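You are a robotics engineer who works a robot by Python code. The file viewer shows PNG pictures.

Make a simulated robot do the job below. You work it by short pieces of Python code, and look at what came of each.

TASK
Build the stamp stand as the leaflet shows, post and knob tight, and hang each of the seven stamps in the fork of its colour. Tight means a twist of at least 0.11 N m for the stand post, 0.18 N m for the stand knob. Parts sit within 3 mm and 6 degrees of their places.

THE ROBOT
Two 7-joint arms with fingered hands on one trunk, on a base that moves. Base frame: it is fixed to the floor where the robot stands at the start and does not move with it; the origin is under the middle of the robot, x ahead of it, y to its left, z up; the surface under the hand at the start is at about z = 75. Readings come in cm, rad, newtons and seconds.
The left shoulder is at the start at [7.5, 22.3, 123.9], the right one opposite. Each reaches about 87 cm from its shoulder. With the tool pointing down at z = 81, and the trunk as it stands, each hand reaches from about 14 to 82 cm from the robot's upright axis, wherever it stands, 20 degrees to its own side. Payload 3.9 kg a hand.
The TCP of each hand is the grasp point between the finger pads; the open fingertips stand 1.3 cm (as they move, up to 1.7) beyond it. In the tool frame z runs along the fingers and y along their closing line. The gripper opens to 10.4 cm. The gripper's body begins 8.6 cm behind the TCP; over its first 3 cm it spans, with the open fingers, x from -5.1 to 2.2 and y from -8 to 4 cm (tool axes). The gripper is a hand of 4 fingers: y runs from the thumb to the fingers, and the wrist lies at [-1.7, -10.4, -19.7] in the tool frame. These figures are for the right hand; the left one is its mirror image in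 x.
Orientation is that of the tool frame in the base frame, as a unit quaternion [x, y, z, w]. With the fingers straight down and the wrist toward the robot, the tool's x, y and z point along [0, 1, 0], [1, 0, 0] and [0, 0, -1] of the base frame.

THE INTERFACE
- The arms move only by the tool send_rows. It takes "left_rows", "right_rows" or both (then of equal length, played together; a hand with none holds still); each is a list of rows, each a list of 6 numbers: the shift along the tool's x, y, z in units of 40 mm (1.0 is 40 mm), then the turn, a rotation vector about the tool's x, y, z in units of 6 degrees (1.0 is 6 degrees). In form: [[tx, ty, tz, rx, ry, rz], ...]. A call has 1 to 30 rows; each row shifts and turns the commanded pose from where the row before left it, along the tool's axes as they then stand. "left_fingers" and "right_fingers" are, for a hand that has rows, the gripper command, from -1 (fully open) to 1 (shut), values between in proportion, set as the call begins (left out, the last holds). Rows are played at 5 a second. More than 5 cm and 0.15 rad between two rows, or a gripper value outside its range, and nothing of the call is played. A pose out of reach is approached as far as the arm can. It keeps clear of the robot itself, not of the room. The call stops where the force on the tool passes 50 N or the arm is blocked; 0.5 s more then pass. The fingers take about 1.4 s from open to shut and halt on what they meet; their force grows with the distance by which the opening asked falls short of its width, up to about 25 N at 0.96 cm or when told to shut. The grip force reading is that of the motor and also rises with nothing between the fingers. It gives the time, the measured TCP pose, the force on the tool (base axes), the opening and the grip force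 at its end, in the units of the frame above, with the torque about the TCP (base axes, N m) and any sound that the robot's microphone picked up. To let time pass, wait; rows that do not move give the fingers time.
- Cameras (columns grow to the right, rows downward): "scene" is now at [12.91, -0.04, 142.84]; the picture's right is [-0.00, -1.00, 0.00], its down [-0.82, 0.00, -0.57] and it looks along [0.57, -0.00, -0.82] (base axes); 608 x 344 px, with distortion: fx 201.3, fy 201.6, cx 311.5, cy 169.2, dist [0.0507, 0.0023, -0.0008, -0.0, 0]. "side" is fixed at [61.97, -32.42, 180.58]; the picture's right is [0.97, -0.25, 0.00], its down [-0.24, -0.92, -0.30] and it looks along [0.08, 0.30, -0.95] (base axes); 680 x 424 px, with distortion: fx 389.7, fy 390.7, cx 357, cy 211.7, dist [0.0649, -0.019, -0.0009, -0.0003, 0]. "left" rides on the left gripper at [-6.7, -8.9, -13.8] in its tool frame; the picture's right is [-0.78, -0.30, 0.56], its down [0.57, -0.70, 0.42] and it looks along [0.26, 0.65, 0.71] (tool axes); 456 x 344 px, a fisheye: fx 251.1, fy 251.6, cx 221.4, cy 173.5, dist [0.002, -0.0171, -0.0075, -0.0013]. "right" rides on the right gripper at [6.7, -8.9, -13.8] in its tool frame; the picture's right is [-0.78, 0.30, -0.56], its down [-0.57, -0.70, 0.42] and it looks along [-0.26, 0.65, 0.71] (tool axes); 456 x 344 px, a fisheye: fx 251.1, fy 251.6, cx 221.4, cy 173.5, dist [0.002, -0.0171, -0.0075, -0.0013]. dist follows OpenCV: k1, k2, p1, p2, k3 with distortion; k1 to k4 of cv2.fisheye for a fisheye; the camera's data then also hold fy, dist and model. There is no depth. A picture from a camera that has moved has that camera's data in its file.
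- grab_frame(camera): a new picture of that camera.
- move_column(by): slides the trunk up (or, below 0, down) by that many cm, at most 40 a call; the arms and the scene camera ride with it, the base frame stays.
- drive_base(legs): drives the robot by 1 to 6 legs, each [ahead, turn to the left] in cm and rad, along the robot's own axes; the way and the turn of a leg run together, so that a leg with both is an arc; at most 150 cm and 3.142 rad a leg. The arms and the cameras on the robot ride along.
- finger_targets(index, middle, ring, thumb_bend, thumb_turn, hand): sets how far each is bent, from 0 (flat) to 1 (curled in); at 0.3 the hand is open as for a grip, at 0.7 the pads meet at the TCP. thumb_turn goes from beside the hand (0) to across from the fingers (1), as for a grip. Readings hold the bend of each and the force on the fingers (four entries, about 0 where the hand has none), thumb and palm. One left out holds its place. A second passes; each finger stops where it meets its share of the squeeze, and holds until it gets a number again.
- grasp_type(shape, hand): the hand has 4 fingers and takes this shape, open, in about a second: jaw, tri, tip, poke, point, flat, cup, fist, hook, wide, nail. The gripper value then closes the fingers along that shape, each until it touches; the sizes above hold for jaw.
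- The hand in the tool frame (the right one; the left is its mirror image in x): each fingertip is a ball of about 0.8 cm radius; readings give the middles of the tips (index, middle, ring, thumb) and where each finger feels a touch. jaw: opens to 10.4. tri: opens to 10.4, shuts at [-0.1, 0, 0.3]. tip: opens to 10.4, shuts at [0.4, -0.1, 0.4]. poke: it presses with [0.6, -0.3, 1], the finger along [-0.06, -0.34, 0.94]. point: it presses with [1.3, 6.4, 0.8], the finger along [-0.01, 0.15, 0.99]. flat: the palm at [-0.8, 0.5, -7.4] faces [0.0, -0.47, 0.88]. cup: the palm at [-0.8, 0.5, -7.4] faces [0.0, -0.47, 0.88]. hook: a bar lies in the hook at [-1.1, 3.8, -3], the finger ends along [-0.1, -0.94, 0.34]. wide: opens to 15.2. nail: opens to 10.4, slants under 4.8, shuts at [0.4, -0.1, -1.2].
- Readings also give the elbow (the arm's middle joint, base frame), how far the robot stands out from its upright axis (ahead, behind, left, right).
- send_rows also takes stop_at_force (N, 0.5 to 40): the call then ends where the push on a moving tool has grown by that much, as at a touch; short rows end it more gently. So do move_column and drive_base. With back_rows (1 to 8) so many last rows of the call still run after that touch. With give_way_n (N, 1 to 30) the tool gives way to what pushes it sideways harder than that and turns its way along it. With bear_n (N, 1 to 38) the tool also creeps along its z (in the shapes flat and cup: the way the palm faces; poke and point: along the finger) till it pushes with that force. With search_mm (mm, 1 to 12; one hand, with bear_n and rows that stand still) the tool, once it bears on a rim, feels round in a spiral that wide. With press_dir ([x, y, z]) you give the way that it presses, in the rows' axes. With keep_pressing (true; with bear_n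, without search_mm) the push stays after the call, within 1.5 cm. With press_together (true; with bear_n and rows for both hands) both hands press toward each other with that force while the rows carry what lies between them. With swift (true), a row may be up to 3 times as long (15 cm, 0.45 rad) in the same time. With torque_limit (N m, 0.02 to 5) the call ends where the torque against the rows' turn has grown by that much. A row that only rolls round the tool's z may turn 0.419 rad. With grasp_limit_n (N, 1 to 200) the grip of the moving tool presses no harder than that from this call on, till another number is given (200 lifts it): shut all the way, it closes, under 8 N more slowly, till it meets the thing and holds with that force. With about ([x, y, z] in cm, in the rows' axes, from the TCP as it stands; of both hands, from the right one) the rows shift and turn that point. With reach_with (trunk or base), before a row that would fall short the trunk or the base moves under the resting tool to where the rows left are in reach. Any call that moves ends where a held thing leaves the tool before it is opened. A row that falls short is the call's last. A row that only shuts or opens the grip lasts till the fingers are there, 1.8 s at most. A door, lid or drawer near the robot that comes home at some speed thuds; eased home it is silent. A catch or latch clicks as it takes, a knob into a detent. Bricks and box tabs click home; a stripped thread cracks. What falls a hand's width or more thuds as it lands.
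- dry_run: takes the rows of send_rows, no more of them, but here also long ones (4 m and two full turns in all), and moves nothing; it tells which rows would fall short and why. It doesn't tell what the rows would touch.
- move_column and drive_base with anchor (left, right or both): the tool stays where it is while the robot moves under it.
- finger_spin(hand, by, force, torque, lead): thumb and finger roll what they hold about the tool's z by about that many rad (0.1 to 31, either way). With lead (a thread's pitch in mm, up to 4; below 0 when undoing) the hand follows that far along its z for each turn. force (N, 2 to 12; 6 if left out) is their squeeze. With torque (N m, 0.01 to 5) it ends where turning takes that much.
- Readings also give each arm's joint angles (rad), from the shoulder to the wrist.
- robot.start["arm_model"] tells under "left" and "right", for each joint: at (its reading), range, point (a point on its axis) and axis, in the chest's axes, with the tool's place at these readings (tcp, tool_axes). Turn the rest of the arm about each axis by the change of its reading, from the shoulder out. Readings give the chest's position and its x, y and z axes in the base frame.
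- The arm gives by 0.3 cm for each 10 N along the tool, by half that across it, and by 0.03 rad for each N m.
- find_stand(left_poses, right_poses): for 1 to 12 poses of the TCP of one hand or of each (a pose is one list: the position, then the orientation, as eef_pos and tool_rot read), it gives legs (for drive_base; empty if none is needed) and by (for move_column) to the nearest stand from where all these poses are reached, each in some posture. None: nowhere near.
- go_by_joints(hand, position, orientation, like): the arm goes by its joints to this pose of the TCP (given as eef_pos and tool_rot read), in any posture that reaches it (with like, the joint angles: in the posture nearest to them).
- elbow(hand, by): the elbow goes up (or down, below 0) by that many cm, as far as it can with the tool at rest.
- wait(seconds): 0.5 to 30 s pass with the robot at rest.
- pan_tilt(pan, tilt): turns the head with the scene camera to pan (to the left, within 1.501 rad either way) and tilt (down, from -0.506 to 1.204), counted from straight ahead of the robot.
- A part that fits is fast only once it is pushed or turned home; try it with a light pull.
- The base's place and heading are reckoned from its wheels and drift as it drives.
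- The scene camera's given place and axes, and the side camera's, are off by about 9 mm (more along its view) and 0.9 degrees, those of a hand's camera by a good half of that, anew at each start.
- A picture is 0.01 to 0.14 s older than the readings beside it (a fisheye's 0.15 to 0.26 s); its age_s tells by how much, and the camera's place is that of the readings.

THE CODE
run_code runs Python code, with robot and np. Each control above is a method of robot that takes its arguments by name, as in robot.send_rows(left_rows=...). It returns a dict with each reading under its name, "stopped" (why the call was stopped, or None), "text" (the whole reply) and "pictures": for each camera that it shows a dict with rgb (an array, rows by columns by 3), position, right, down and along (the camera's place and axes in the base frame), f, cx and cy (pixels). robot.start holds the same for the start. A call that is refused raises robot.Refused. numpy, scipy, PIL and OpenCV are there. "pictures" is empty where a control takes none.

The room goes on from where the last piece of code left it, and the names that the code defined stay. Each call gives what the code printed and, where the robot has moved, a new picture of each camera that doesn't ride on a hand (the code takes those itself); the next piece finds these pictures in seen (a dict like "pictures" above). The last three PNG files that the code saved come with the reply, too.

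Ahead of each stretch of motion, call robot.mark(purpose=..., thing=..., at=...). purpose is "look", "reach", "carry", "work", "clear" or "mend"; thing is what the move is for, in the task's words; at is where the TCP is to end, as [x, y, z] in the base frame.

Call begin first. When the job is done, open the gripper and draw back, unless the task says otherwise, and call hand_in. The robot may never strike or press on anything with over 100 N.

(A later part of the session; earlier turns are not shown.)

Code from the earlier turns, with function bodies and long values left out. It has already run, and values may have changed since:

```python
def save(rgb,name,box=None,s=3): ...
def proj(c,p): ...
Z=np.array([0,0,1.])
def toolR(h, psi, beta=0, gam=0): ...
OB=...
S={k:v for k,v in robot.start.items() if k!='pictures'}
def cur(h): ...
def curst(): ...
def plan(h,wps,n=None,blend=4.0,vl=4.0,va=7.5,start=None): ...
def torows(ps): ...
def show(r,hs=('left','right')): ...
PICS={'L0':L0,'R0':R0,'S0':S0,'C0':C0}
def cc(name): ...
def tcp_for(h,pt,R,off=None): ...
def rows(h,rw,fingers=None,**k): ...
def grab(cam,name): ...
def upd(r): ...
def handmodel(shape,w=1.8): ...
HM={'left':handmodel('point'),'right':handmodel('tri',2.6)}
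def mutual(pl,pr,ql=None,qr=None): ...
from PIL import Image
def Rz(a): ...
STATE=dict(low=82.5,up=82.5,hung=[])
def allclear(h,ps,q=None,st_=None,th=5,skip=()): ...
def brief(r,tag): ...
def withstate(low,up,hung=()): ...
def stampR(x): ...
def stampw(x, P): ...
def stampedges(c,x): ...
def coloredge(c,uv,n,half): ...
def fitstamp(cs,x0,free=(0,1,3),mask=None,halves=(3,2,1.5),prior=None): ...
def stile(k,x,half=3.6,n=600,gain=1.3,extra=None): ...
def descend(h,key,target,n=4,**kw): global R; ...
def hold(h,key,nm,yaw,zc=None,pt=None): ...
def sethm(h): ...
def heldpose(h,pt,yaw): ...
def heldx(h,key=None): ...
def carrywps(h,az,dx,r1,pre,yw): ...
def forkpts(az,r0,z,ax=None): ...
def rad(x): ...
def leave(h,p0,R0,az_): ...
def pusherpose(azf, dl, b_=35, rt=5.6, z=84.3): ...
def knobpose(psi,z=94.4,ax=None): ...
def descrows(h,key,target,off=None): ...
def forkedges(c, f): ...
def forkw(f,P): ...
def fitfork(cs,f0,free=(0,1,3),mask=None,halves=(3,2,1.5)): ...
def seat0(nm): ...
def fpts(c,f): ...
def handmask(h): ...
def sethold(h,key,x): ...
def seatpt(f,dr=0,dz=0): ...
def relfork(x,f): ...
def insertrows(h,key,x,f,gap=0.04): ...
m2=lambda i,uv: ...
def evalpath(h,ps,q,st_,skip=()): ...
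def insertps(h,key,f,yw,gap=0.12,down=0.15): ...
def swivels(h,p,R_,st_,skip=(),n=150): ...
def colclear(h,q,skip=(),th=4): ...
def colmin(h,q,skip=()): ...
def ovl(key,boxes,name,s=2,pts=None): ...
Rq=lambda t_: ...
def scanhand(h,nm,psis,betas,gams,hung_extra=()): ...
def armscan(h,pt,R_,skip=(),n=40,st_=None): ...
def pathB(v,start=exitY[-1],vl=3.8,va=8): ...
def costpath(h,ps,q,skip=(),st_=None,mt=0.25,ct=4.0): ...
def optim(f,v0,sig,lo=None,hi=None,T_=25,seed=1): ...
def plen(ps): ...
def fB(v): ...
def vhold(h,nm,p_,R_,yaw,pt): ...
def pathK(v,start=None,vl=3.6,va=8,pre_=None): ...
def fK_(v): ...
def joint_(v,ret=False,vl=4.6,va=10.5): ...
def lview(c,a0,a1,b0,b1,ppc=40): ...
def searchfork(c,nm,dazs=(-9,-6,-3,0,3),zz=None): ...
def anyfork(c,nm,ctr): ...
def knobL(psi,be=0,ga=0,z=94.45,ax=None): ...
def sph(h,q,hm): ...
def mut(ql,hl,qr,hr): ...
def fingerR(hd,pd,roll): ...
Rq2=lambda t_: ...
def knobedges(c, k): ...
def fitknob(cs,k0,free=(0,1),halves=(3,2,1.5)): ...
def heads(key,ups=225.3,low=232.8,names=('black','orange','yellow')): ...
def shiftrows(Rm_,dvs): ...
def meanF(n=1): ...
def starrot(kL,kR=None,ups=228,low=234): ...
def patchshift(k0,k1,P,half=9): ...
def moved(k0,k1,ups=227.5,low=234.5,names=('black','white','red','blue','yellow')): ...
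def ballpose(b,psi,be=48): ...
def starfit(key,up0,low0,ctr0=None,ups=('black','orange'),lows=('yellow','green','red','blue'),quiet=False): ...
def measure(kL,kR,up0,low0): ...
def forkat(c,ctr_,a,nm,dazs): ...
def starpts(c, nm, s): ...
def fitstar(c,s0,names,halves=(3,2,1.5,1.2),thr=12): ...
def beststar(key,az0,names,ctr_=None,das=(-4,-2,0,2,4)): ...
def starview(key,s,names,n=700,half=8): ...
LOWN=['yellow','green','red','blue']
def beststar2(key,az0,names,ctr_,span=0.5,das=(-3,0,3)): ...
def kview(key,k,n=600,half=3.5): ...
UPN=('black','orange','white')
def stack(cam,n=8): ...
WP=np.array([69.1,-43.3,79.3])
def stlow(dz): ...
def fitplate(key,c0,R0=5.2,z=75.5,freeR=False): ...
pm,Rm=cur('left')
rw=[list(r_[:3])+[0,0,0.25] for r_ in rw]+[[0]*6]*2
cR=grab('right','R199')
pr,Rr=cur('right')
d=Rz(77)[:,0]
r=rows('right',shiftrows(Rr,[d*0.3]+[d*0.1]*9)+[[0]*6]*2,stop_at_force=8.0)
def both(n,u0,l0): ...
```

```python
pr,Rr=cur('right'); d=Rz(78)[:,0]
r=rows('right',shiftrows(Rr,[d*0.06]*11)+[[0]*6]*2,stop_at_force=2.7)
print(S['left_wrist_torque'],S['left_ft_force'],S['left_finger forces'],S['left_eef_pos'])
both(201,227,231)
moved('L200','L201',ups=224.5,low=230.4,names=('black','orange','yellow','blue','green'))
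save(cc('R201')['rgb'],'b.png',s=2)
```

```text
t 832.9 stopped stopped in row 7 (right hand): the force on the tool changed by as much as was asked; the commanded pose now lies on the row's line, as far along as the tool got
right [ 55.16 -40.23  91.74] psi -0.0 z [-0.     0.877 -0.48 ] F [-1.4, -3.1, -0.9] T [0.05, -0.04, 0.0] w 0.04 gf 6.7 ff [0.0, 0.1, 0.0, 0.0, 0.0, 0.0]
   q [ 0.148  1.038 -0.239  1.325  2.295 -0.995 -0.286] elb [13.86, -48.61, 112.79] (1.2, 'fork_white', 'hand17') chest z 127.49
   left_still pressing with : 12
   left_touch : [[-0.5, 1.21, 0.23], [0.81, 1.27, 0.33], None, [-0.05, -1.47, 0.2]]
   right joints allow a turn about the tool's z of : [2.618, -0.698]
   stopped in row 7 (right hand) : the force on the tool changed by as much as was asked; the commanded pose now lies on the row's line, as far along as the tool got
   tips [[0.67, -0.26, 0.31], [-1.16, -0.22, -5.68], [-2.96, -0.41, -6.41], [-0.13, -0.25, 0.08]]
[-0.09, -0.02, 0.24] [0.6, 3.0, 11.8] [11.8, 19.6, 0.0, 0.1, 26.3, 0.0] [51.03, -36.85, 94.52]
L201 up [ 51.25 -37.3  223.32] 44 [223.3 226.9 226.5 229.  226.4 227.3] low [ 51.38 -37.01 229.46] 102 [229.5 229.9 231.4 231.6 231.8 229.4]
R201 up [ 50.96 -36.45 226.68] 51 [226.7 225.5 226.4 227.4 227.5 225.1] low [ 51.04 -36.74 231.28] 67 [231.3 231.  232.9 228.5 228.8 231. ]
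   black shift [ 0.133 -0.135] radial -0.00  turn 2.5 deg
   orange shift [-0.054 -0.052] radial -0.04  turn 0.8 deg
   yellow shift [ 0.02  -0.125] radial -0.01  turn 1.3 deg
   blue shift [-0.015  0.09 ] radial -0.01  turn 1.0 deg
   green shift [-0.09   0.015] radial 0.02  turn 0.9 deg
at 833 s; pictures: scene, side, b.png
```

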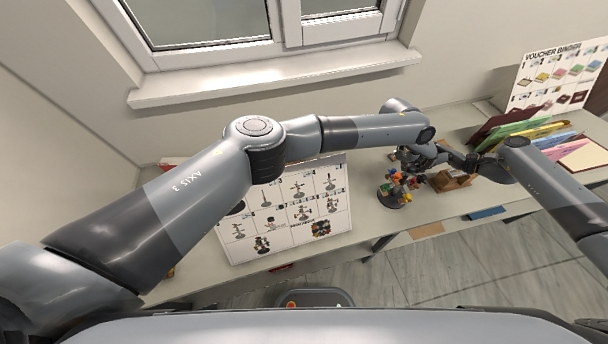

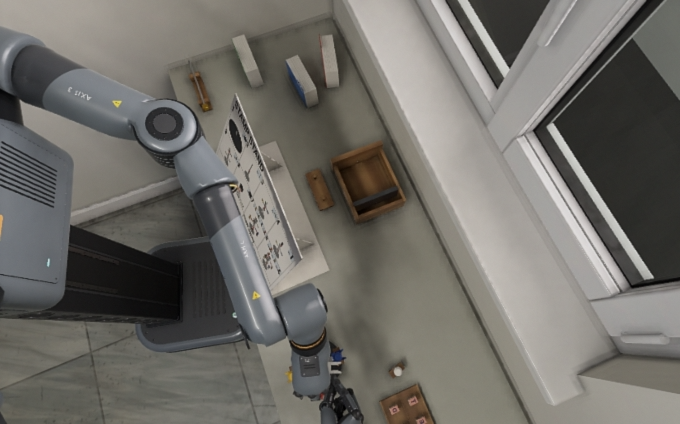

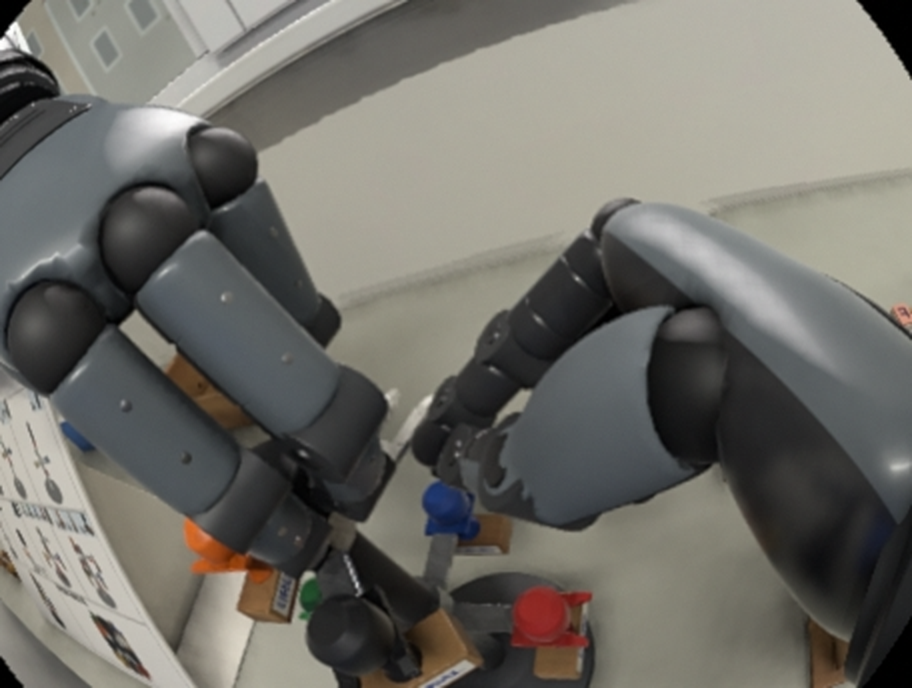

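```python
pr,Rr=cur('right'); d=Rz(79)[:,0]+np.array([0,0,0.06])
r=rows('right',shiftrows(Rr,[d*0.1]*3+[d*0.07]*11)+[[0]*6]*2,stop_at_force=8.3)
print(S['left_wrist_torque'],S['left_ft_force'],S['left_finger forces'],S['left_eef_pos'])
both(202,229.5,232)
moved('L201','L202',ups=226.4,low=231.4,names=('black','orange','yellow','blue','green'))
save(cc('R202')['rgb'],'b.png',s=2); save(cc('L202')['rgb'],'a.png',s=2)
```

```text
t 835.7 stopped stopped in row 11 (right hand): the force on the tool changed by as much as was asked; the commanded pose now lies on the row's line, as far along as the tool got
right [ 55.31 -39.9   91.76] psi -0.3 z [ 0.006  0.876 -0.483] F [-1.3, -3.0, -0.1] T [0.04, 0.03, 0.07] w 0.04 gf 6.7 ff [0.0, 0.0, 0.0, 0.0, 0.0, 0.0]
   q [ 0.141  1.038 -0.239  1.342  2.288 -0.981 -0.278] elb [13.97, -48.35, 113.12] (0.9, 'fork_white', 'hand17') chest z 127.49
   left_still pressing with : 12
   left_touch : [[-0.45, 1.17, 0.32], [0.81, 1.23, 0.37], None, [0.09, -1.46, 0.14]]
   right joints allow a turn about the tool's z of : [2.618, -0.698]
   stopped in row 11 (right hand) : the force on the tool changed by as much as was asked; the commanded pose now lies on the row's line, as far along as the tool got
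   tips [[0.6, -0.43, 0.24], [-1.16, -0.22, -5.68], [-2.96, -0.41, -6.41], [-0.13, -0.25, 0.08]]
[-0.07, 0.01, 0.24] [-0.5, 2.0, 10.7] [12.8, 19.4, 0.1, 0.0, 25.2, 0.0] [51.05, -36.84, 94.52]
L202 up [ 51.26 -36.89 230.85] 48 [230.9 230.7 230.  230.4 230.7 230.2] low [ 51.3  -36.94 233.83] 114 [233.8 233.7 233.9 233.7 233.8 234. ]
R202 up [ 50.98 -36.54 230.79] 56 [230.8 230.4 230.4 231.5 232.1 229.1] low [ 51.14 -36.6  231.45] 74 [231.5 230.9 231.1 231.6 231.2 231. ]
   black shift [ 0.227 -0.243] radial 0.02  turn 4.3 deg
   orange shift [-0.25 -0.13] radial -0.05  turn 3.6 deg
   yellow shift [-0.025 -0.23 ] radial 0.05  turn 2.4 deg
   blue shift [0.052 0.171] radial 0.07  turn 1.8 deg
   green shift [-0.132  0.032] radial 0.05  turn 1.4 deg
at 836 s; pictures: scene, side, b.png, a.png
```

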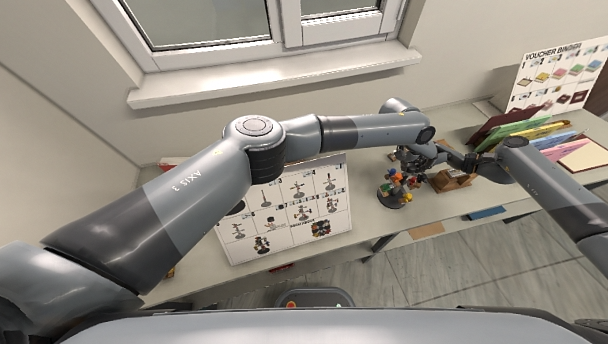

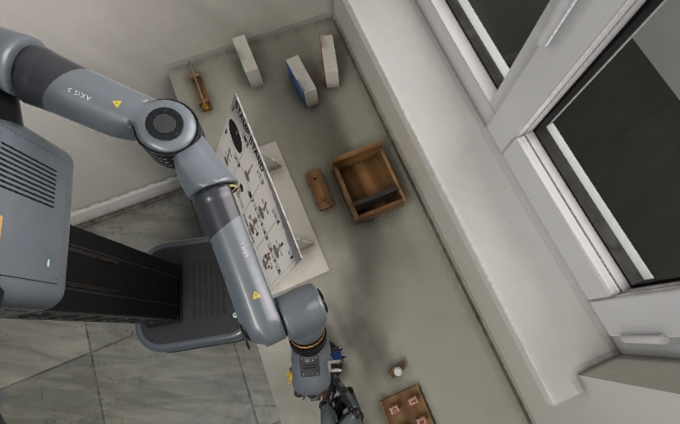

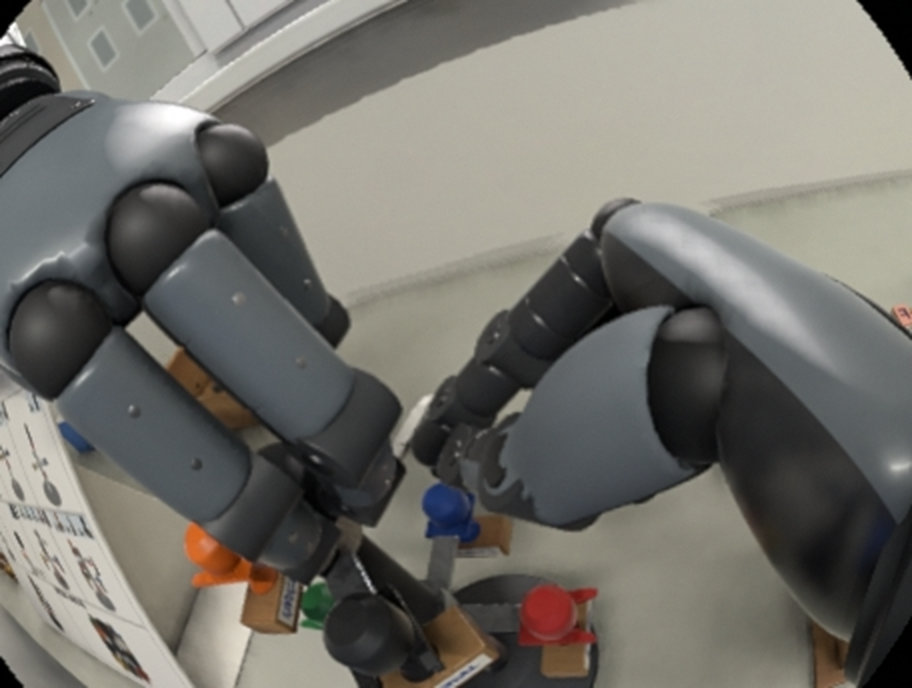

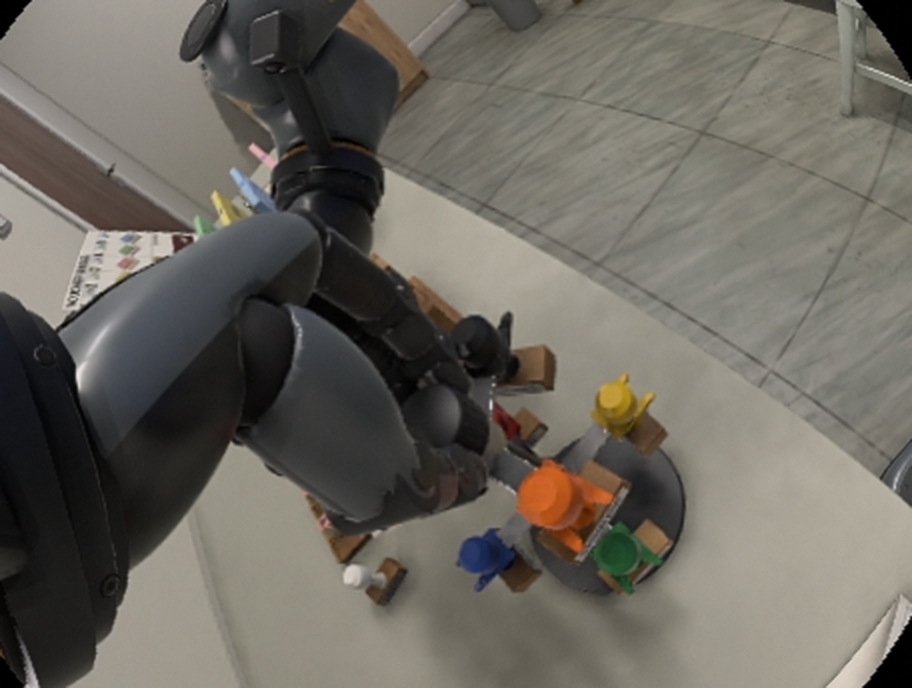

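```python
pr,Rr=cur('right'); d=Rz(-90)[:,0]
robot.mark(purpose='clear',thing='upper star',at=[float(x) for x in pr+d*0.9])
r=rows('right',shiftrows(Rr,[d*0.2,d*0.3,d*0.4])+[[0]*6]*2)
print(S['left_wrist_torque'],S['left_ft_force'],S['left_finger forces'],S['left_eef_pos'])
both(203,230,232.5)
moved('L202','L203',ups=230.8,low=233,names=('black','orange','yellow','blue','green'))
```

```text
t 836.8 stopped None
right [ 55.34 -40.53  91.88] psi 0.1 z [-0.001  0.881 -0.473] F [0.5, -0.4, 0.1] T [0.02, 0.01, 0.0] w 0.04 gf 6.8 ff [0.0, 0.1, 0.0, 0.0, 0.0, 0.0]
   q [ 0.161  1.026 -0.23   1.293  2.292 -1.023 -0.297] elb [14.11, -48.09, 112.62] (1.6, 'fork_white', 'hand17') chest z 127.49
   left_mean force : [-1.56, 1.31, 11.13]
   left_still pressing with : 12
   left_touch : [[-0.48, 1.21, 0.36], [0.87, 1.3, 0.36], None, [0.21, -1.42, 0.28]]
   right_mean force : [-0.18, -0.19, -0.11]
   right joints allow a turn about the tool's z of : [2.618, -0.698]
   tips [[0.66, -0.31, 0.12], [-1.16, -0.22, -5.68], [-2.96, -0.41, -6.41], [-0.22, -0.24, 0.13]]
[-0.13, 0.0, 0.23] [-1.9, 0.9, 10.3] [13.2, 19.7, 0.0, 0.1, 24.9, 0.0] [51.02, -36.91, 94.4]
L203 up [ 51.2  -36.98 228.52] 51 [228.5 228.5 229.  228.5 228.5 228.6] low [ 51.31 -37.05 231.37] 108 [231.4 232.8 232.9 232.1 231.2 234.2]
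R203 up [ 51.08 -36.53 228.2 ] 57 [228.2 228.3 228.3 227.4 227.4 229.5] low [ 51.06 -36.61 232.68] 72 [232.7 230.6 230.6 232.6 232.8 230.5]
   black shift [-0.073  0.079] radial -0.02  turn -1.4 deg
   orange shift [0.14 0.01] radial -0.04  turn -1.7 deg
   yellow shift [0.062 0.088] radial -0.07  turn -0.8 deg
   blue shift [ 0.033 -0.076] radial 0.02  turn -0.9 deg
   green shift [ 0.095 -0.041] radial -0.05  turn -0.9 deg
at 837 s; pictures: scene, side
```

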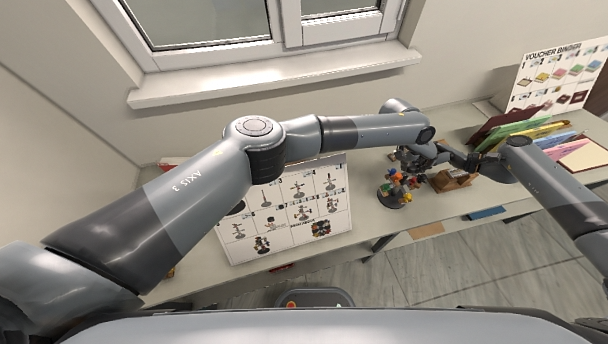

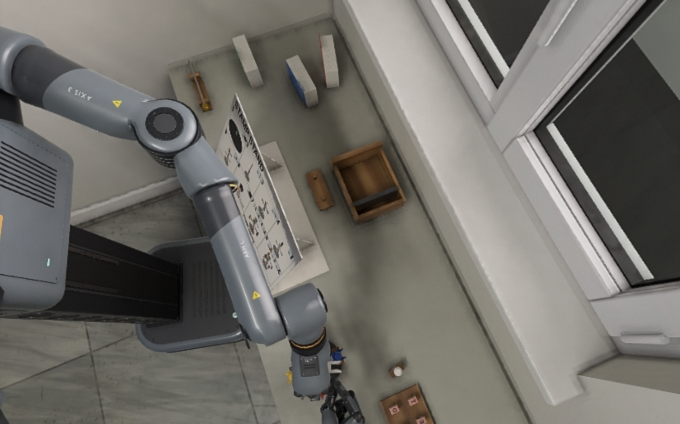

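```python
robot.mark(purpose='work',thing='stand knob (final tightening)',at=[51.02,-36.9,94.4])
r=rows('left',[[0,0,0,0,0,0.2]]*4+[[0]*6]*2,bear_n=11,keep_pressing=True,about=[0.1,-0.1,0],torque_limit=0.12)
both(204,227,231.5)
moved('R203','R204',ups=228.5,low=232,names=('black','white','red','blue'))
```

```text
t 839.0 stopped None
left [ 51.07 -36.9   94.37] psi -104.1 z [ 0.009 -0.009 -1.   ] F [0.0, 3.2, 11.4] T [-0.07, 0.02, 0.3] w 1.99 gf 25.3 ff [12.8, 20.1, 0.1, 0.0, 26.9, 0.0]
   q [ 1.426 -0.152 -1.34   0.841  1.719 -0.84  -0.611] elb [40.14, 3.64, 121.92] (0.6, 'top', 'hand14') chest z 127.64
   left_mean force : [-0.2, 2.12, 10.99]
   left_still pressing with : 11
   left_touch : [[-0.43, 1.15, 0.37], [0.82, 1.26, 0.3], None, [0.03, -1.34, 0.16]]
   right_mean force : [0.08, -0.61, -0.19]
   left joints allow a turn about the tool's z of : [0.0, -0.175]
   tips [[-0.77, 1.58, 0.32], [1.14, 1.61, 0.27], [2.98, -0.37, -6.48], [0.05, -2.07, 0.19]]
L204 up [ 51.16 -36.69 228.79] 51 [228.8 229.1 228.8 229.1 226.4 227.8] low [ 51.15 -36.87 232.05] 105 [232.  232.  231.8 232.  232.3 233.8]
R204 up [ 51.08 -36.56 227.69] 48 [227.7 227.7 227.7 228.1 228.3 230.7] low [ 51.16 -36.47 230.6 ] 75 [230.6 230.4 230.4 230.6 230.6 230.6]
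   black shift [-0.06  0.01] radial 0.03  turn -0.7 deg
   white shift [ 0.094 -0.103] radial 0.11  turn -1.1 deg
   red shift [-0.02   0.005] radial -0.01  turn -0.2 deg
   blue shift [0.059 0.007] radial 0.06  turn -0.0 deg
at 839 s; pictures: scene, side
```

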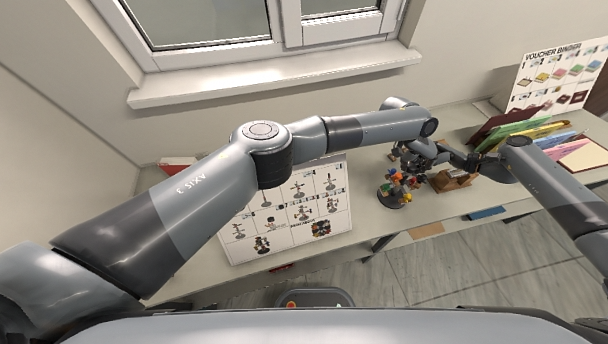

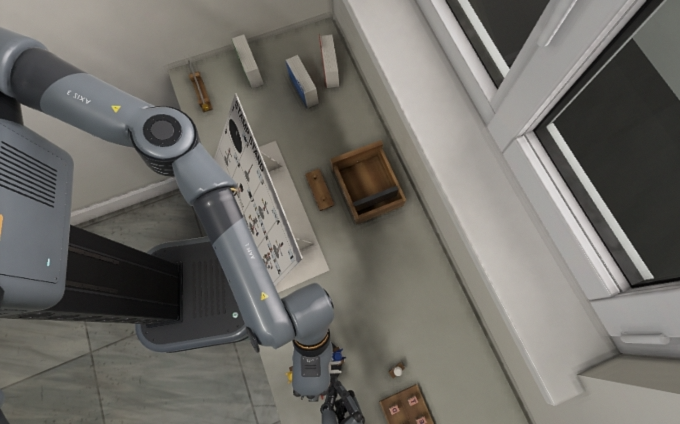

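```python
pm,Rm=cur('left')
robot.mark(purpose='clear',thing='stand knob',at=[float(pm[0]),float(pm[1]),float(pm[2]+3.2)])
rw=[[0,0,-0.3/4,0,0,-4/6],[0,0,-0.08/4,0,0,-3/6],[0,0,-0.12/4,0,0,-2/6],[0,0,-0.5/4,0,0,-2/6],[0,0,-1.0/4,0,0,-3/6],[0,0,-1.3/4,0,0,-4/6]]
r=rows('left',rw,fingers=0.34)
both(205,229,232)
moved('R204','R205',ups=228,low=232,names=('black','white','red','blue'))
save(cc('R205')['rgb'],'b.png',s=2); save(cc('L205')['rgb'],'a.png',s=2)
```

```text
t 841.1 stopped None
left [ 51.1  -36.69  97.22] psi -86.9 z [ 0.006 -0.002 -1.   ] F [0.4, 0.7, 0.4] T [-0.04, 0.01, 0.01] w 3.64 gf 0.1 ff [0.1, 0.0, 0.1, 0.0, 0.0, 0.0]
   q [ 1.548  0.007 -1.541  1.161  1.524 -0.649  0.07 ] elb [42.47, 6.39, 125.72] (2.8, 'top', 'hand16') chest z 127.65
   left joints allow a turn about the tool's z of : [0.349, 0.0]
   tips [[-0.85, 2.55, 0.38], [1.12, 2.45, 0.28], [3.04, -0.68, -5.4], [0.05, -2.58, 0.22]]
L205 up [ 51.24 -36.86 229.23] 46 [229.2 228.7 229.4 229.1 229.1 227.5] low [ 51.3  -36.85 233.11] 130 [233.1 232.7 233.  232.6 232.8 233. ]
R205 up [ 51.12 -36.48 228.99] 74 [229.  229.  229.  229.  229.8 228.1] low [ 51.13 -36.56 232.26] 74 [232.3 232.3 232.8 232.1 231.1 232.1]
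   black shift [0.02  0.044] radial -0.05  turn -0.2 deg
   white shift [0.099 0.335] radial 0.03  turn 4.5 deg
   red shift [0.008 0.114] radial -0.11  turn 0.2 deg
   blue shift [-0.493 -0.216] radial -0.52  turn -1.7 deg
at 841 s; pictures: scene, side, b.png, a.png
```

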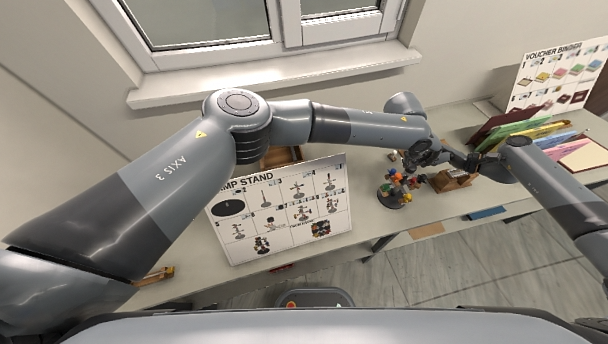

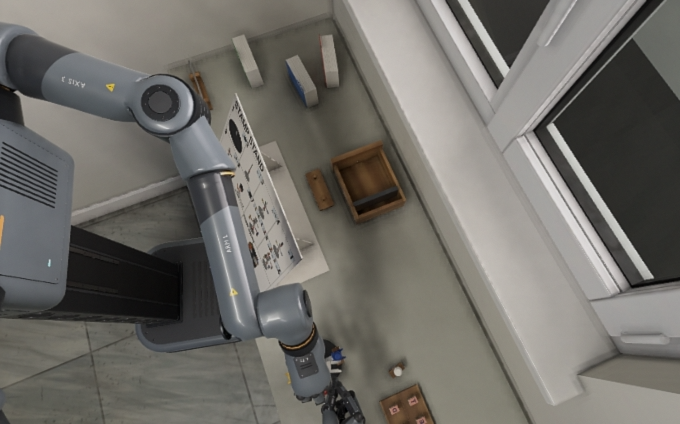

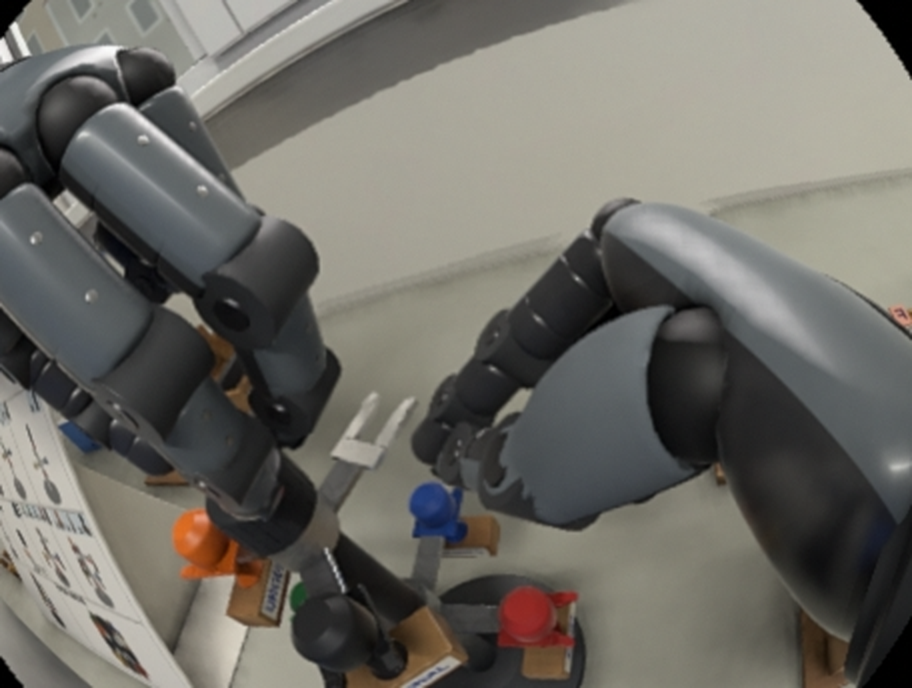

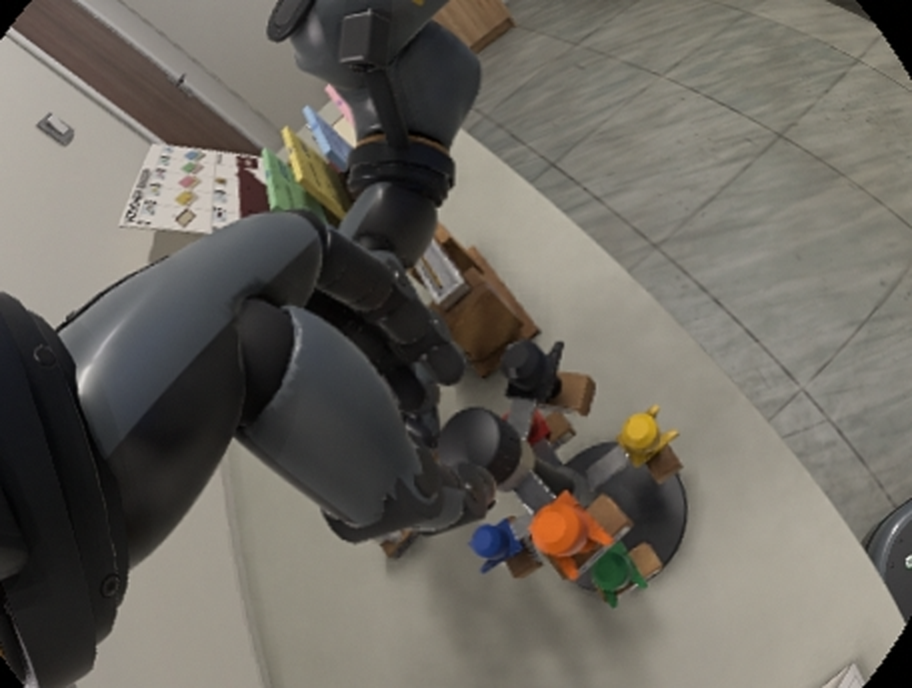

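```python
AX=np.array([51.25,-36.86]); withstate(232.6,229,STATE['hung'])
OB['plate']=(np.array([51.25,-36.86,75.4]),np.array([5.7,5.7,0.6]),np.eye(3))
HM['right']=handmodel('tip',3.4); HM['left']=handmodel('tri',3.7)
DZ=9.0
Rp=toolR('right',24,14,0); pre=tcp_for('right',WP+Z*(3.3+DZ),Rp)
pr,Rr=cur('right'); pl,Rl=cur('left')
psR=plan('right',[(pr+np.array([2.0,-1.8,0.3]),Rr),(np.array([63,-44.0,93.0]),toolR('right',12,40,0)),(pre,Rp)],vl=3.0,va=6.5)
Lend=(np.array([44,-24,112.5]),toolR('left',-55,0,0))
psL=plan('left',[(pl+Z*4,Rl),Lend],n=len(psR)-1,vl=3.0)
print(len(psR),len(psL))
qR=allclear('right',psR); qL=allclear('left',psL); mutual(psL,psR)
st9=stlow(-DZ)
allclear('left',[Lend,(Lend[0]-Z*DZ,Lend[1])],q=qL,st_=st9,th=10)
q2=allclear('right',[(pre,Rp),(pre-Z*DZ,Rp),(pre-Z*(DZ+3.3),Rp)],q=qR,st_=st9,th=6,skip=('white',))
# view of the left camera there
Mq=np.array([-6.7,-8.9,-13.8]); pL=Lend[0]-Z*DZ; RL=Lend[1]
c=dict(cc('L205')); p0,R0=PICS['L205']['tool']
def atpose(c,p0,R0,p1,R1):
    d=dict(c); T=R1@R0.T; d['position']=p1+T@(np.array(c['position'])-p0)
    for k in('right','down','along'): d[k]=T@np.array(c[k])
    return d
cv=atpose(c,p0,R0,pL,RL)
print(proj(cv,np.array([[55.5,-37.7,92.2],[55.5,-37.7,89],[51.2,-36.9,95],[51.2,-36.9,76],[69.1,-43.3,79]])).round(0))
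```

```text
12 12
right rows 11 err 0.0 margin (0.58, 5) q [ 0.8   0.88 -0.63  0.95  1.66 -1.04 -0.55] elb [ 29. -44. 117.] {'fork_black': (2.9, 'hand19', 0), 'head_black': (3.0, 'hand19', 0), 'block_black': (3.0, 'hand19', 0), 'arm_black': (3.5, 'hand19', 0), 'fork_white': (3.9, 'hand19', 0), 'top': (4.0, 'hand19', 0), 'arm_white': (4.3, 'hand19', 0), 'post': (4.4, 'hand19', 0)}
left rows 11 err 0.0 margin (0.39, 4) q [ 1.78  0.59 -1.49  2.12  1.09 -1.01  1.28] elb [ 45.  20. 138.] {'top': (4.2, 'hand16', 0)}
mutual (3.5, 0, 'hand14', 'hand18')
left rows 1 err 0.0 margin (0.39, 4) q [ 1.78  0.59 -1.49  2.12  1.09 -1.01  1.28] elb [ 45.  20. 129.] {}
right rows 2 err 0.0 margin (0.79, 4) q [ 0.81  0.81 -0.63  0.83  1.66 -1.02 -0.64] elb [ 30. -43. 107.] {'tray': (0.8, 'hand19', 1), 'fork_white': (4.8, 'hand0', 1), 'table': (5.1, 'hand17', 1)}
[[220. 148.]
 [231. 158.]
 [233. 138.]
 [285. 191.]
 [210. 163.]]
at 841 s; pictures: none, as the robot has not moved
```

```python
mk=handmask('left'); print(type(mk),getattr(mk,'shape',None))
pts=np.array([[55.5,-37.7,92.2],[55.5,-37.7,89],[51.2,-36.9,95],[51.2,-36.9,76]])
for P_,psi in(((50,-24,104),-35),((52,-24,104),-45),((54,-25,103),-50),((56,-24,102),-60),((52,-26,104),-30),((56,-22,102),-45),((58,-24,100),-70)):
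    RL=toolR('left',psi,0,0); pL=np.array(P_,float); cv=atpose(c,p0,R0,pL,RL)
    print(P_,psi,proj(cv,pts).round(0).tolist(),np.round(cv['position'],0))
    ps_=plan('left',[(pl+Z*4,Rl),(pL+Z*DZ,RL)],n=11,vl=3.0); q=allclear('left',ps_); allclear('left',[(pL,RL)]*2,q=q,st_=st9,th=10)
```

```text
<class 'function'> None
(50, -24, 104) -35 [[290.0, 133.0], [298.0, 145.0], [310.0, 131.0], [339.0, 192.0]] [ 38. -24. 118.]
left rows 11 err 0.0 margin (0.44, 2) q [ 1.82  0.54 -1.52  1.98  1.1  -1.15  1.5 ] elb [ 45.  18. 138.] {'top': (4.3, 'hand16', 0)}
left rows 1 err 0.0 margin (0.54, 4) q [ 1.82  0.54 -1.52  1.98  1.1  -1.15  1.5 ] elb [ 45.  18. 129.] {'leaflet': (7.7, 'hand11', 0)}
(52, -24, 104) -45 [[286.0, 138.0], [294.0, 150.0], [308.0, 131.0], [338.0, 192.0]] [ 40. -22. 118.]
left rows 11 err 0.0 margin (0.44, 2) q [ 1.79  0.58 -1.52  1.93  1.14 -1.01  1.26] elb [ 45.  19. 138.] {'top': (4.2, 'hand16', 0), 'head_black': (4.9, 'hand14', 0)}
left rows 1 err 0.0 margin (0.58, 4) q [ 1.79  0.58 -1.52  1.93  1.14 -1.01  1.26] elb [ 45.  19. 129.] {'leaflet': (7.6, 'hand18', 0)}
(54, -25, 103) -50 [[287.0, 141.0], [295.0, 154.0], [312.0, 132.0], [341.0, 195.0]] [ 43. -22. 117.]
left rows 11 err 0.0 margin (0.44, 2) q [ 1.77  0.55 -1.53  1.84  1.18 -0.93  1.11] elb [ 45.  19. 137.] {'top': (4.1, 'hand16', 0), 'head_black': (4.8, 'hand14', 0)}
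left rows 1 err 0.0 margin (0.68, 4) q [ 1.77  0.55 -1.53  1.84  1.18 -0.93  1.11] elb [ 45.  19. 128.] {'leaflet': (6.4, 'hand18', 0)}
(56, -24, 102) -60 [[282.0, 131.0], [291.0, 144.0], [308.0, 115.0], [340.0, 184.0]] [ 46. -19. 116.]
left rows 11 err 0.0 margin (0.44, 2) q [ 1.73  0.58 -1.53  1.79  1.29 -0.82  0.81] elb [ 46.  20. 136.] {'top': (4.1, 'hand16', 0), 'head_black': (4.9, 'hand14', 0)}
left rows 1 err 0.0 margin (0.73, 4) q [ 1.73  0.58 -1.53  1.79  1.29 -0.82  0.81] elb [ 46.  20. 127.] {'leaflet': (3.9, 'hand18', 0)}
(52, -26, 104) -30 [[305.0, 148.0], [312.0, 160.0], [327.0, 152.0], [350.0, 208.0]] [ 40. -27. 118.]
left rows 11 err 0.0 margin (0.44, 2) q [ 1.84  0.45 -1.52  1.84  1.13 -1.18  1.53] elb [ 45.  16. 138.] {'top': (4.4, 'hand16', 0)}
left rows 1 err 0.0 margin (0.67, 4) q [ 1.84  0.45 -1.52  1.84  1.13 -1.18  1.53] elb [ 45.  16. 129.] {'leaflet': (8.8, 'hand11', 0)}
(56, -22, 102) -45 [[312.0, 116.0], [319.0, 130.0], [340.0, 106.0], [360.0, 179.0]] [ 44. -20. 116.]
left rows 11 err 0.0 margin (0.44, 2) q [ 1.74  0.62 -1.56  1.88  1.13 -0.94  1.17] elb [ 45.  21. 136.] {'top': (4.2, 'hand16', 0)}
left rows 1 err 0.0 margin (0.63, 4) q [ 1.74  0.62 -1.56  1.88  1.13 -0.94  1.17] elb [ 45.  21. 127.] {'leaflet': (3.1, 'hand18', 0)}
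(58, -24, 100) -70 [[273.0, 122.0], [283.0, 136.0], [299.0, 98.0], [335.0, 174.0]] [ 49. -17. 114.]
left rows 11 err 0.0 margin (0.44, 2) q [ 1.67  0.55 -1.5   1.67  1.44 -0.75  0.45] elb [ 46.  20. 134.] {'top': (4.1, 'hand16', 0), 'head_black': (4.9, 'hand14', 0)}
left rows 1 err 0.0 margin (0.84, 4) q [ 1.67  0.55 -1.5   1.67  1.44 -0.75  0.45] elb [ 46.  20. 125.] {'leaflet': (3.4, 'hand18', 0)}
at 841 s; pictures: none, as the robot has not moved
```

```python
Lend=(np.array([52,-23,114.0]),toolR('left',-42,0,0))
psL=plan('left',[(pl+Z*4,Rl),Lend],n=len(psR)-1,vl=3.0)
print(len(psL),len(psR)); allclear('left',psL); mutual(psL,psR)
rl,rr=torows(psL),torows(psR)
print(robot.dry_run(left_rows=rl,right_rows=rr)['text'])
robot.mark(purpose='reach',thing='white stamp',at=[float(x) for x in pre-Z*DZ])
r=upd(robot.send_rows(left_rows=rl,right_rows=rr,right_fingers=0.34)); show(r)
cR=grab('right','R206'); cL=grab('left','L206')
save(cR['rgb'],'b.png',s=2); save(cL['rgb'],'a.png',s=2)
```

```text
12 12
left rows 11 err 0.0 margin (0.44, 2) q [ 1.81  0.61 -1.51  1.96  1.15 -1.05  1.31] elb [ 45.  20. 138.] {'top': (4.2, 'hand16', 0)}
mutual (3.5, 0, 'hand14', 'hand18')
every row is in reach
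left fingertips at the last pose, as now bent (base frame): [[53.1, -25.5, 113.5], [54.5, -24.0, 113.6], [53.3, -20.5, 119.3], [49.9, -21.4, 113.7]]
right fingertips at the last pose, as now bent (base frame): [[68.7, -43.3, 91.8], [70.0, -46.1, 97.1], [70.7, -48.0, 97.4], [69.1, -44.0, 91.7]]
t 844.4 stopped None
left [ 51.88 -23.11 114.06] psi -41.8 z [ 0.003 -0.001 -1.   ] F [0.6, 0.1, -0.3] T [-0.02, 0.02, 0.03] w 3.64 gf 0.1 ff [0.0, 0.0, 0.1, 0.0, 0.0, 0.1]
   q [ 1.799  0.597 -1.496  1.962  1.147 -1.068  1.311] elb [45.21, 20.22, 137.98] (15.1, 'leaflet', 'hand18') chest z 127.57
right [ 69.32 -43.65  91.71] psi 24.0 z [-0.098  0.217 -0.971] F [-0.6, -0.8, 0.0] T [0.0, -0.01, 0.02] w 3.22 gf 0.0 ff [0.1, 0.1, 0.0, 0.0, 0.1, 0.0]
   q [ 0.784  0.878 -0.595  0.963  1.632 -1.054 -0.546] elb [28.78, -43.96, 117.24] (10.1, 'fork_white', 'hand19') chest z 127.57
   left joints allow a turn about the tool's z of : [2.443, -1.92]
   right joints allow a turn about the tool's z of : [2.269, -0.175]
at 844 s; pictures: scene, side, b.png, a.png
```

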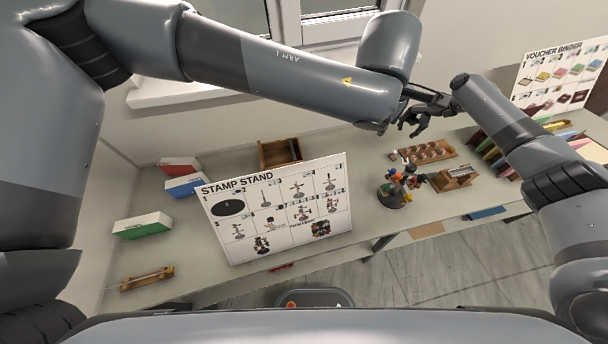

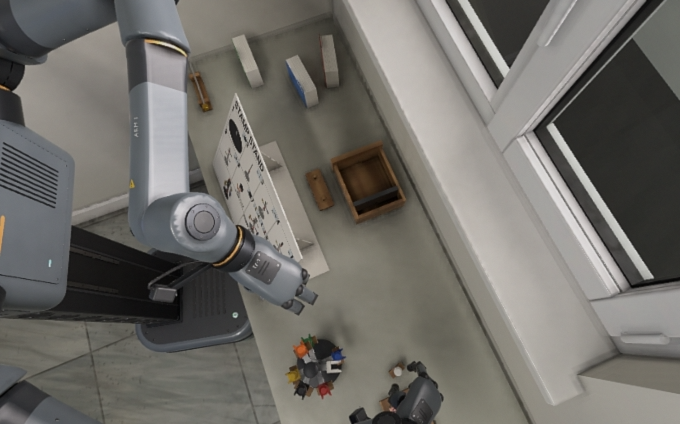

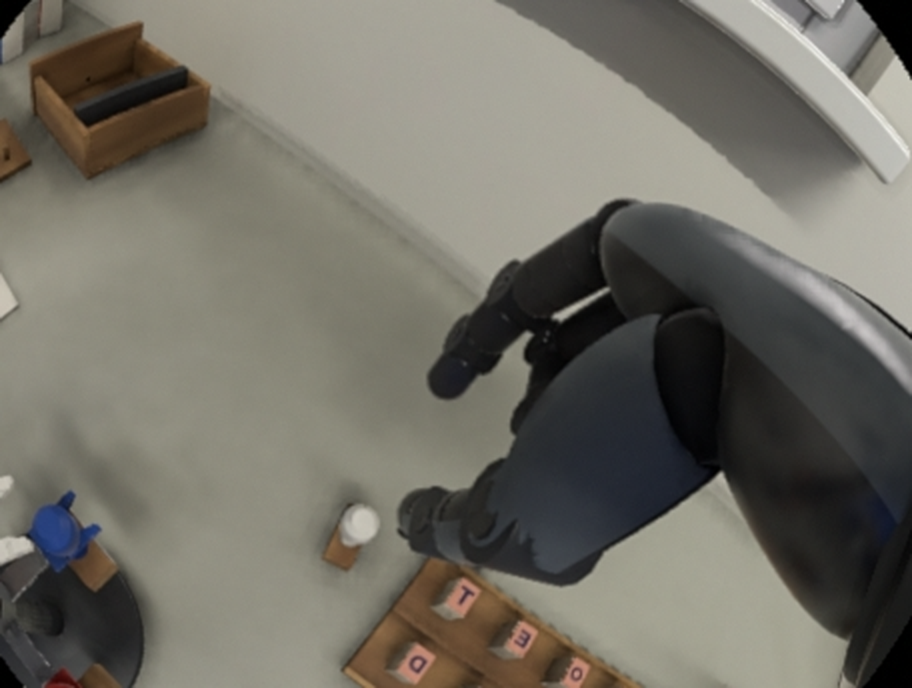

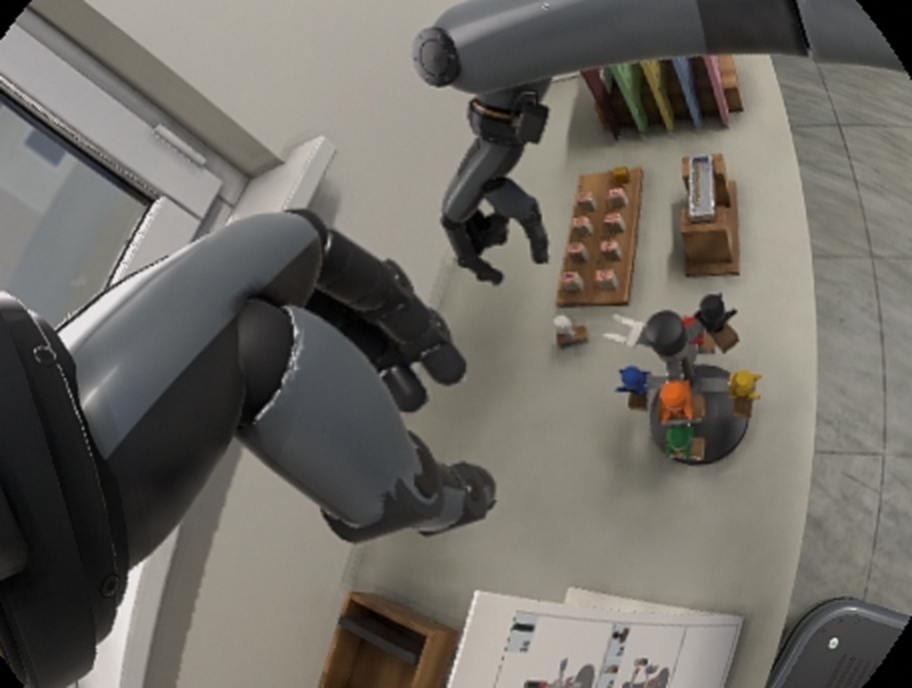

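```python
x0=np.array([69.1,-43.3,79.3,22,0,0.])
try:
    print(fitstamp([cc('R206')],x0,mask=handmask('right')))
except Exception as e: print('ERR',e)
robot.mark(purpose='reach',thing='white stamp',at=[69.3,-43.65,82.7])
r=upd(robot.move_column(by=-9.0)); show(r)
cR=grab('right','R207'); cL=grab('left','L207')
save(cR['rgb'],'b.png',s=2); save(cL['rgb'],'a.png',s=2)
```

```text
(array([ 69.08355128, -43.12797523,  79.3       ,  21.11075269,   0.        ,   0.        ]), 0.3597391049694735, 130)
t 846.1 stopped None
left [ 51.67 -23.08 105.19] psi -41.8 z [ 0.003 -0.003 -1.   ] F [0.2, 0.0, 0.7] T [0.02, -0.03, -0.03] w 3.64 gf 0.1 ff [0.1, 0.0, 0.0, 0.0, 0.0, 0.1]
   q [ 1.803  0.595 -1.506  1.962  1.143 -1.059  1.318] elb [44.91, 20.16, 129.24] (7.9, 'leaflet', 'hand11') chest z 118.86
right [ 69.16 -43.65  82.98] psi 23.9 z [-0.098  0.218 -0.971] F [0.0, -1.1, 0.5] T [-0.01, -0.02, 0.03] w 3.22 gf 0.1 ff [0.1, 0.1, 0.0, 0.0, 0.0, 0.0]
   q [ 0.791  0.885 -0.623  0.956  1.658 -1.042 -0.553] elb [28.97, -44.32, 108.47] (3.8, 'white', 'hand17') chest z 118.86
at 846 s; pictures: scene, side, b.png, a.png
```

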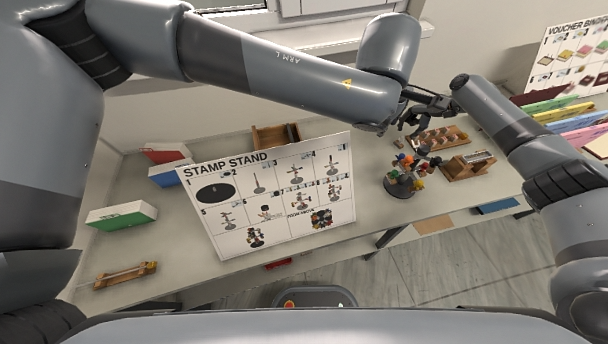

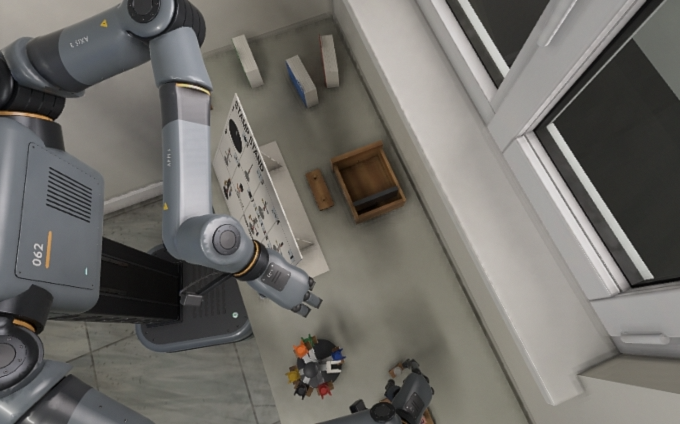

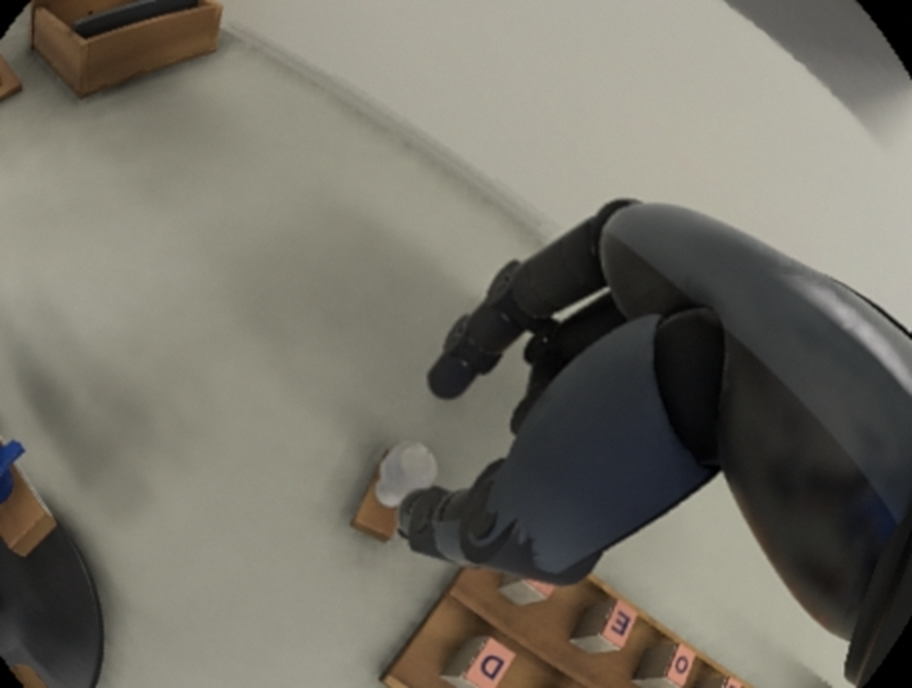

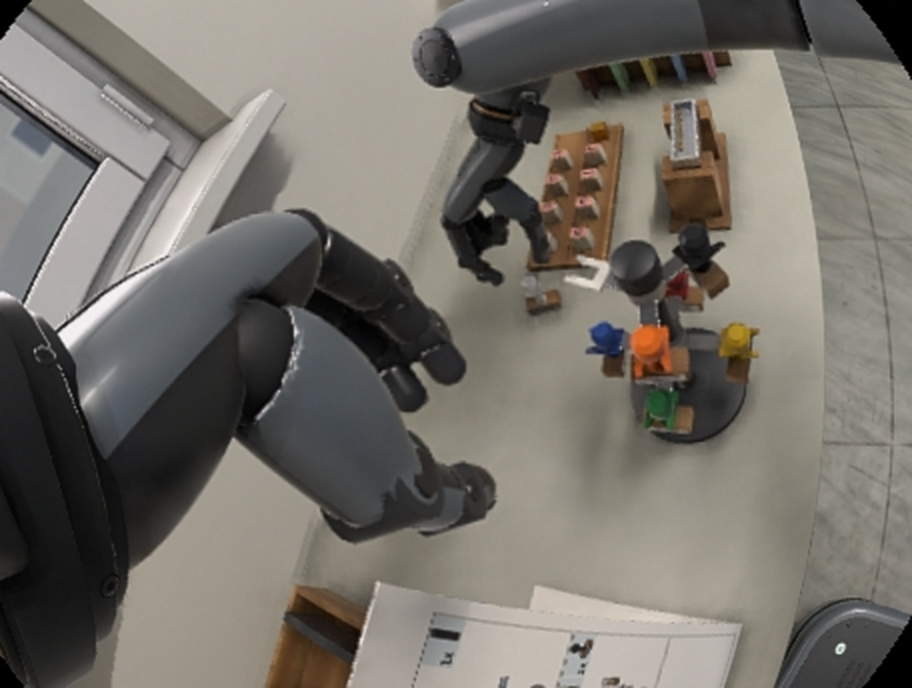

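```python
stN=curst()
x,e,n=fitstamp([cc('R207')],[69.08,-43.13,79.3,21.1,0,0],mask=handmask('right')); print(x.round(2),e,n)
x2,e,n=fitstamp([cc('R207'),cc('R206')],x,mask=handmask('right')); print(x2.round(2),e,n)
x3,e,n=fitstamp([cc('R207'),cc('L207')],x,free=(0,1,2,3)); print(x3.round(2),e,n)
W=Image.new('RGB',(1200,600)); W.paste(stile('R207',x),(0,0)); W.paste(stile('L207',x),(600,0)); W.save('a.png')
print(S['right_fingertips'])
```

```text
[ 69.08 -43.16  79.3   20.73   0.     0.  ] 0.4714100665835387 102
[ 69.08 -43.14  79.3   20.98   0.     0.  ] 0.40356782402268776 233
[ 68.96 -43.15  79.68  21.59   0.     0.  ] 0.3754146695423666 284
[[0.92, 2.46, 0.34], [-1.09, -0.31, -4.64], [-2.96, -0.69, -5.39], [0.01, -2.59, 0.22]]
at 846 s; pictures: a.png
```

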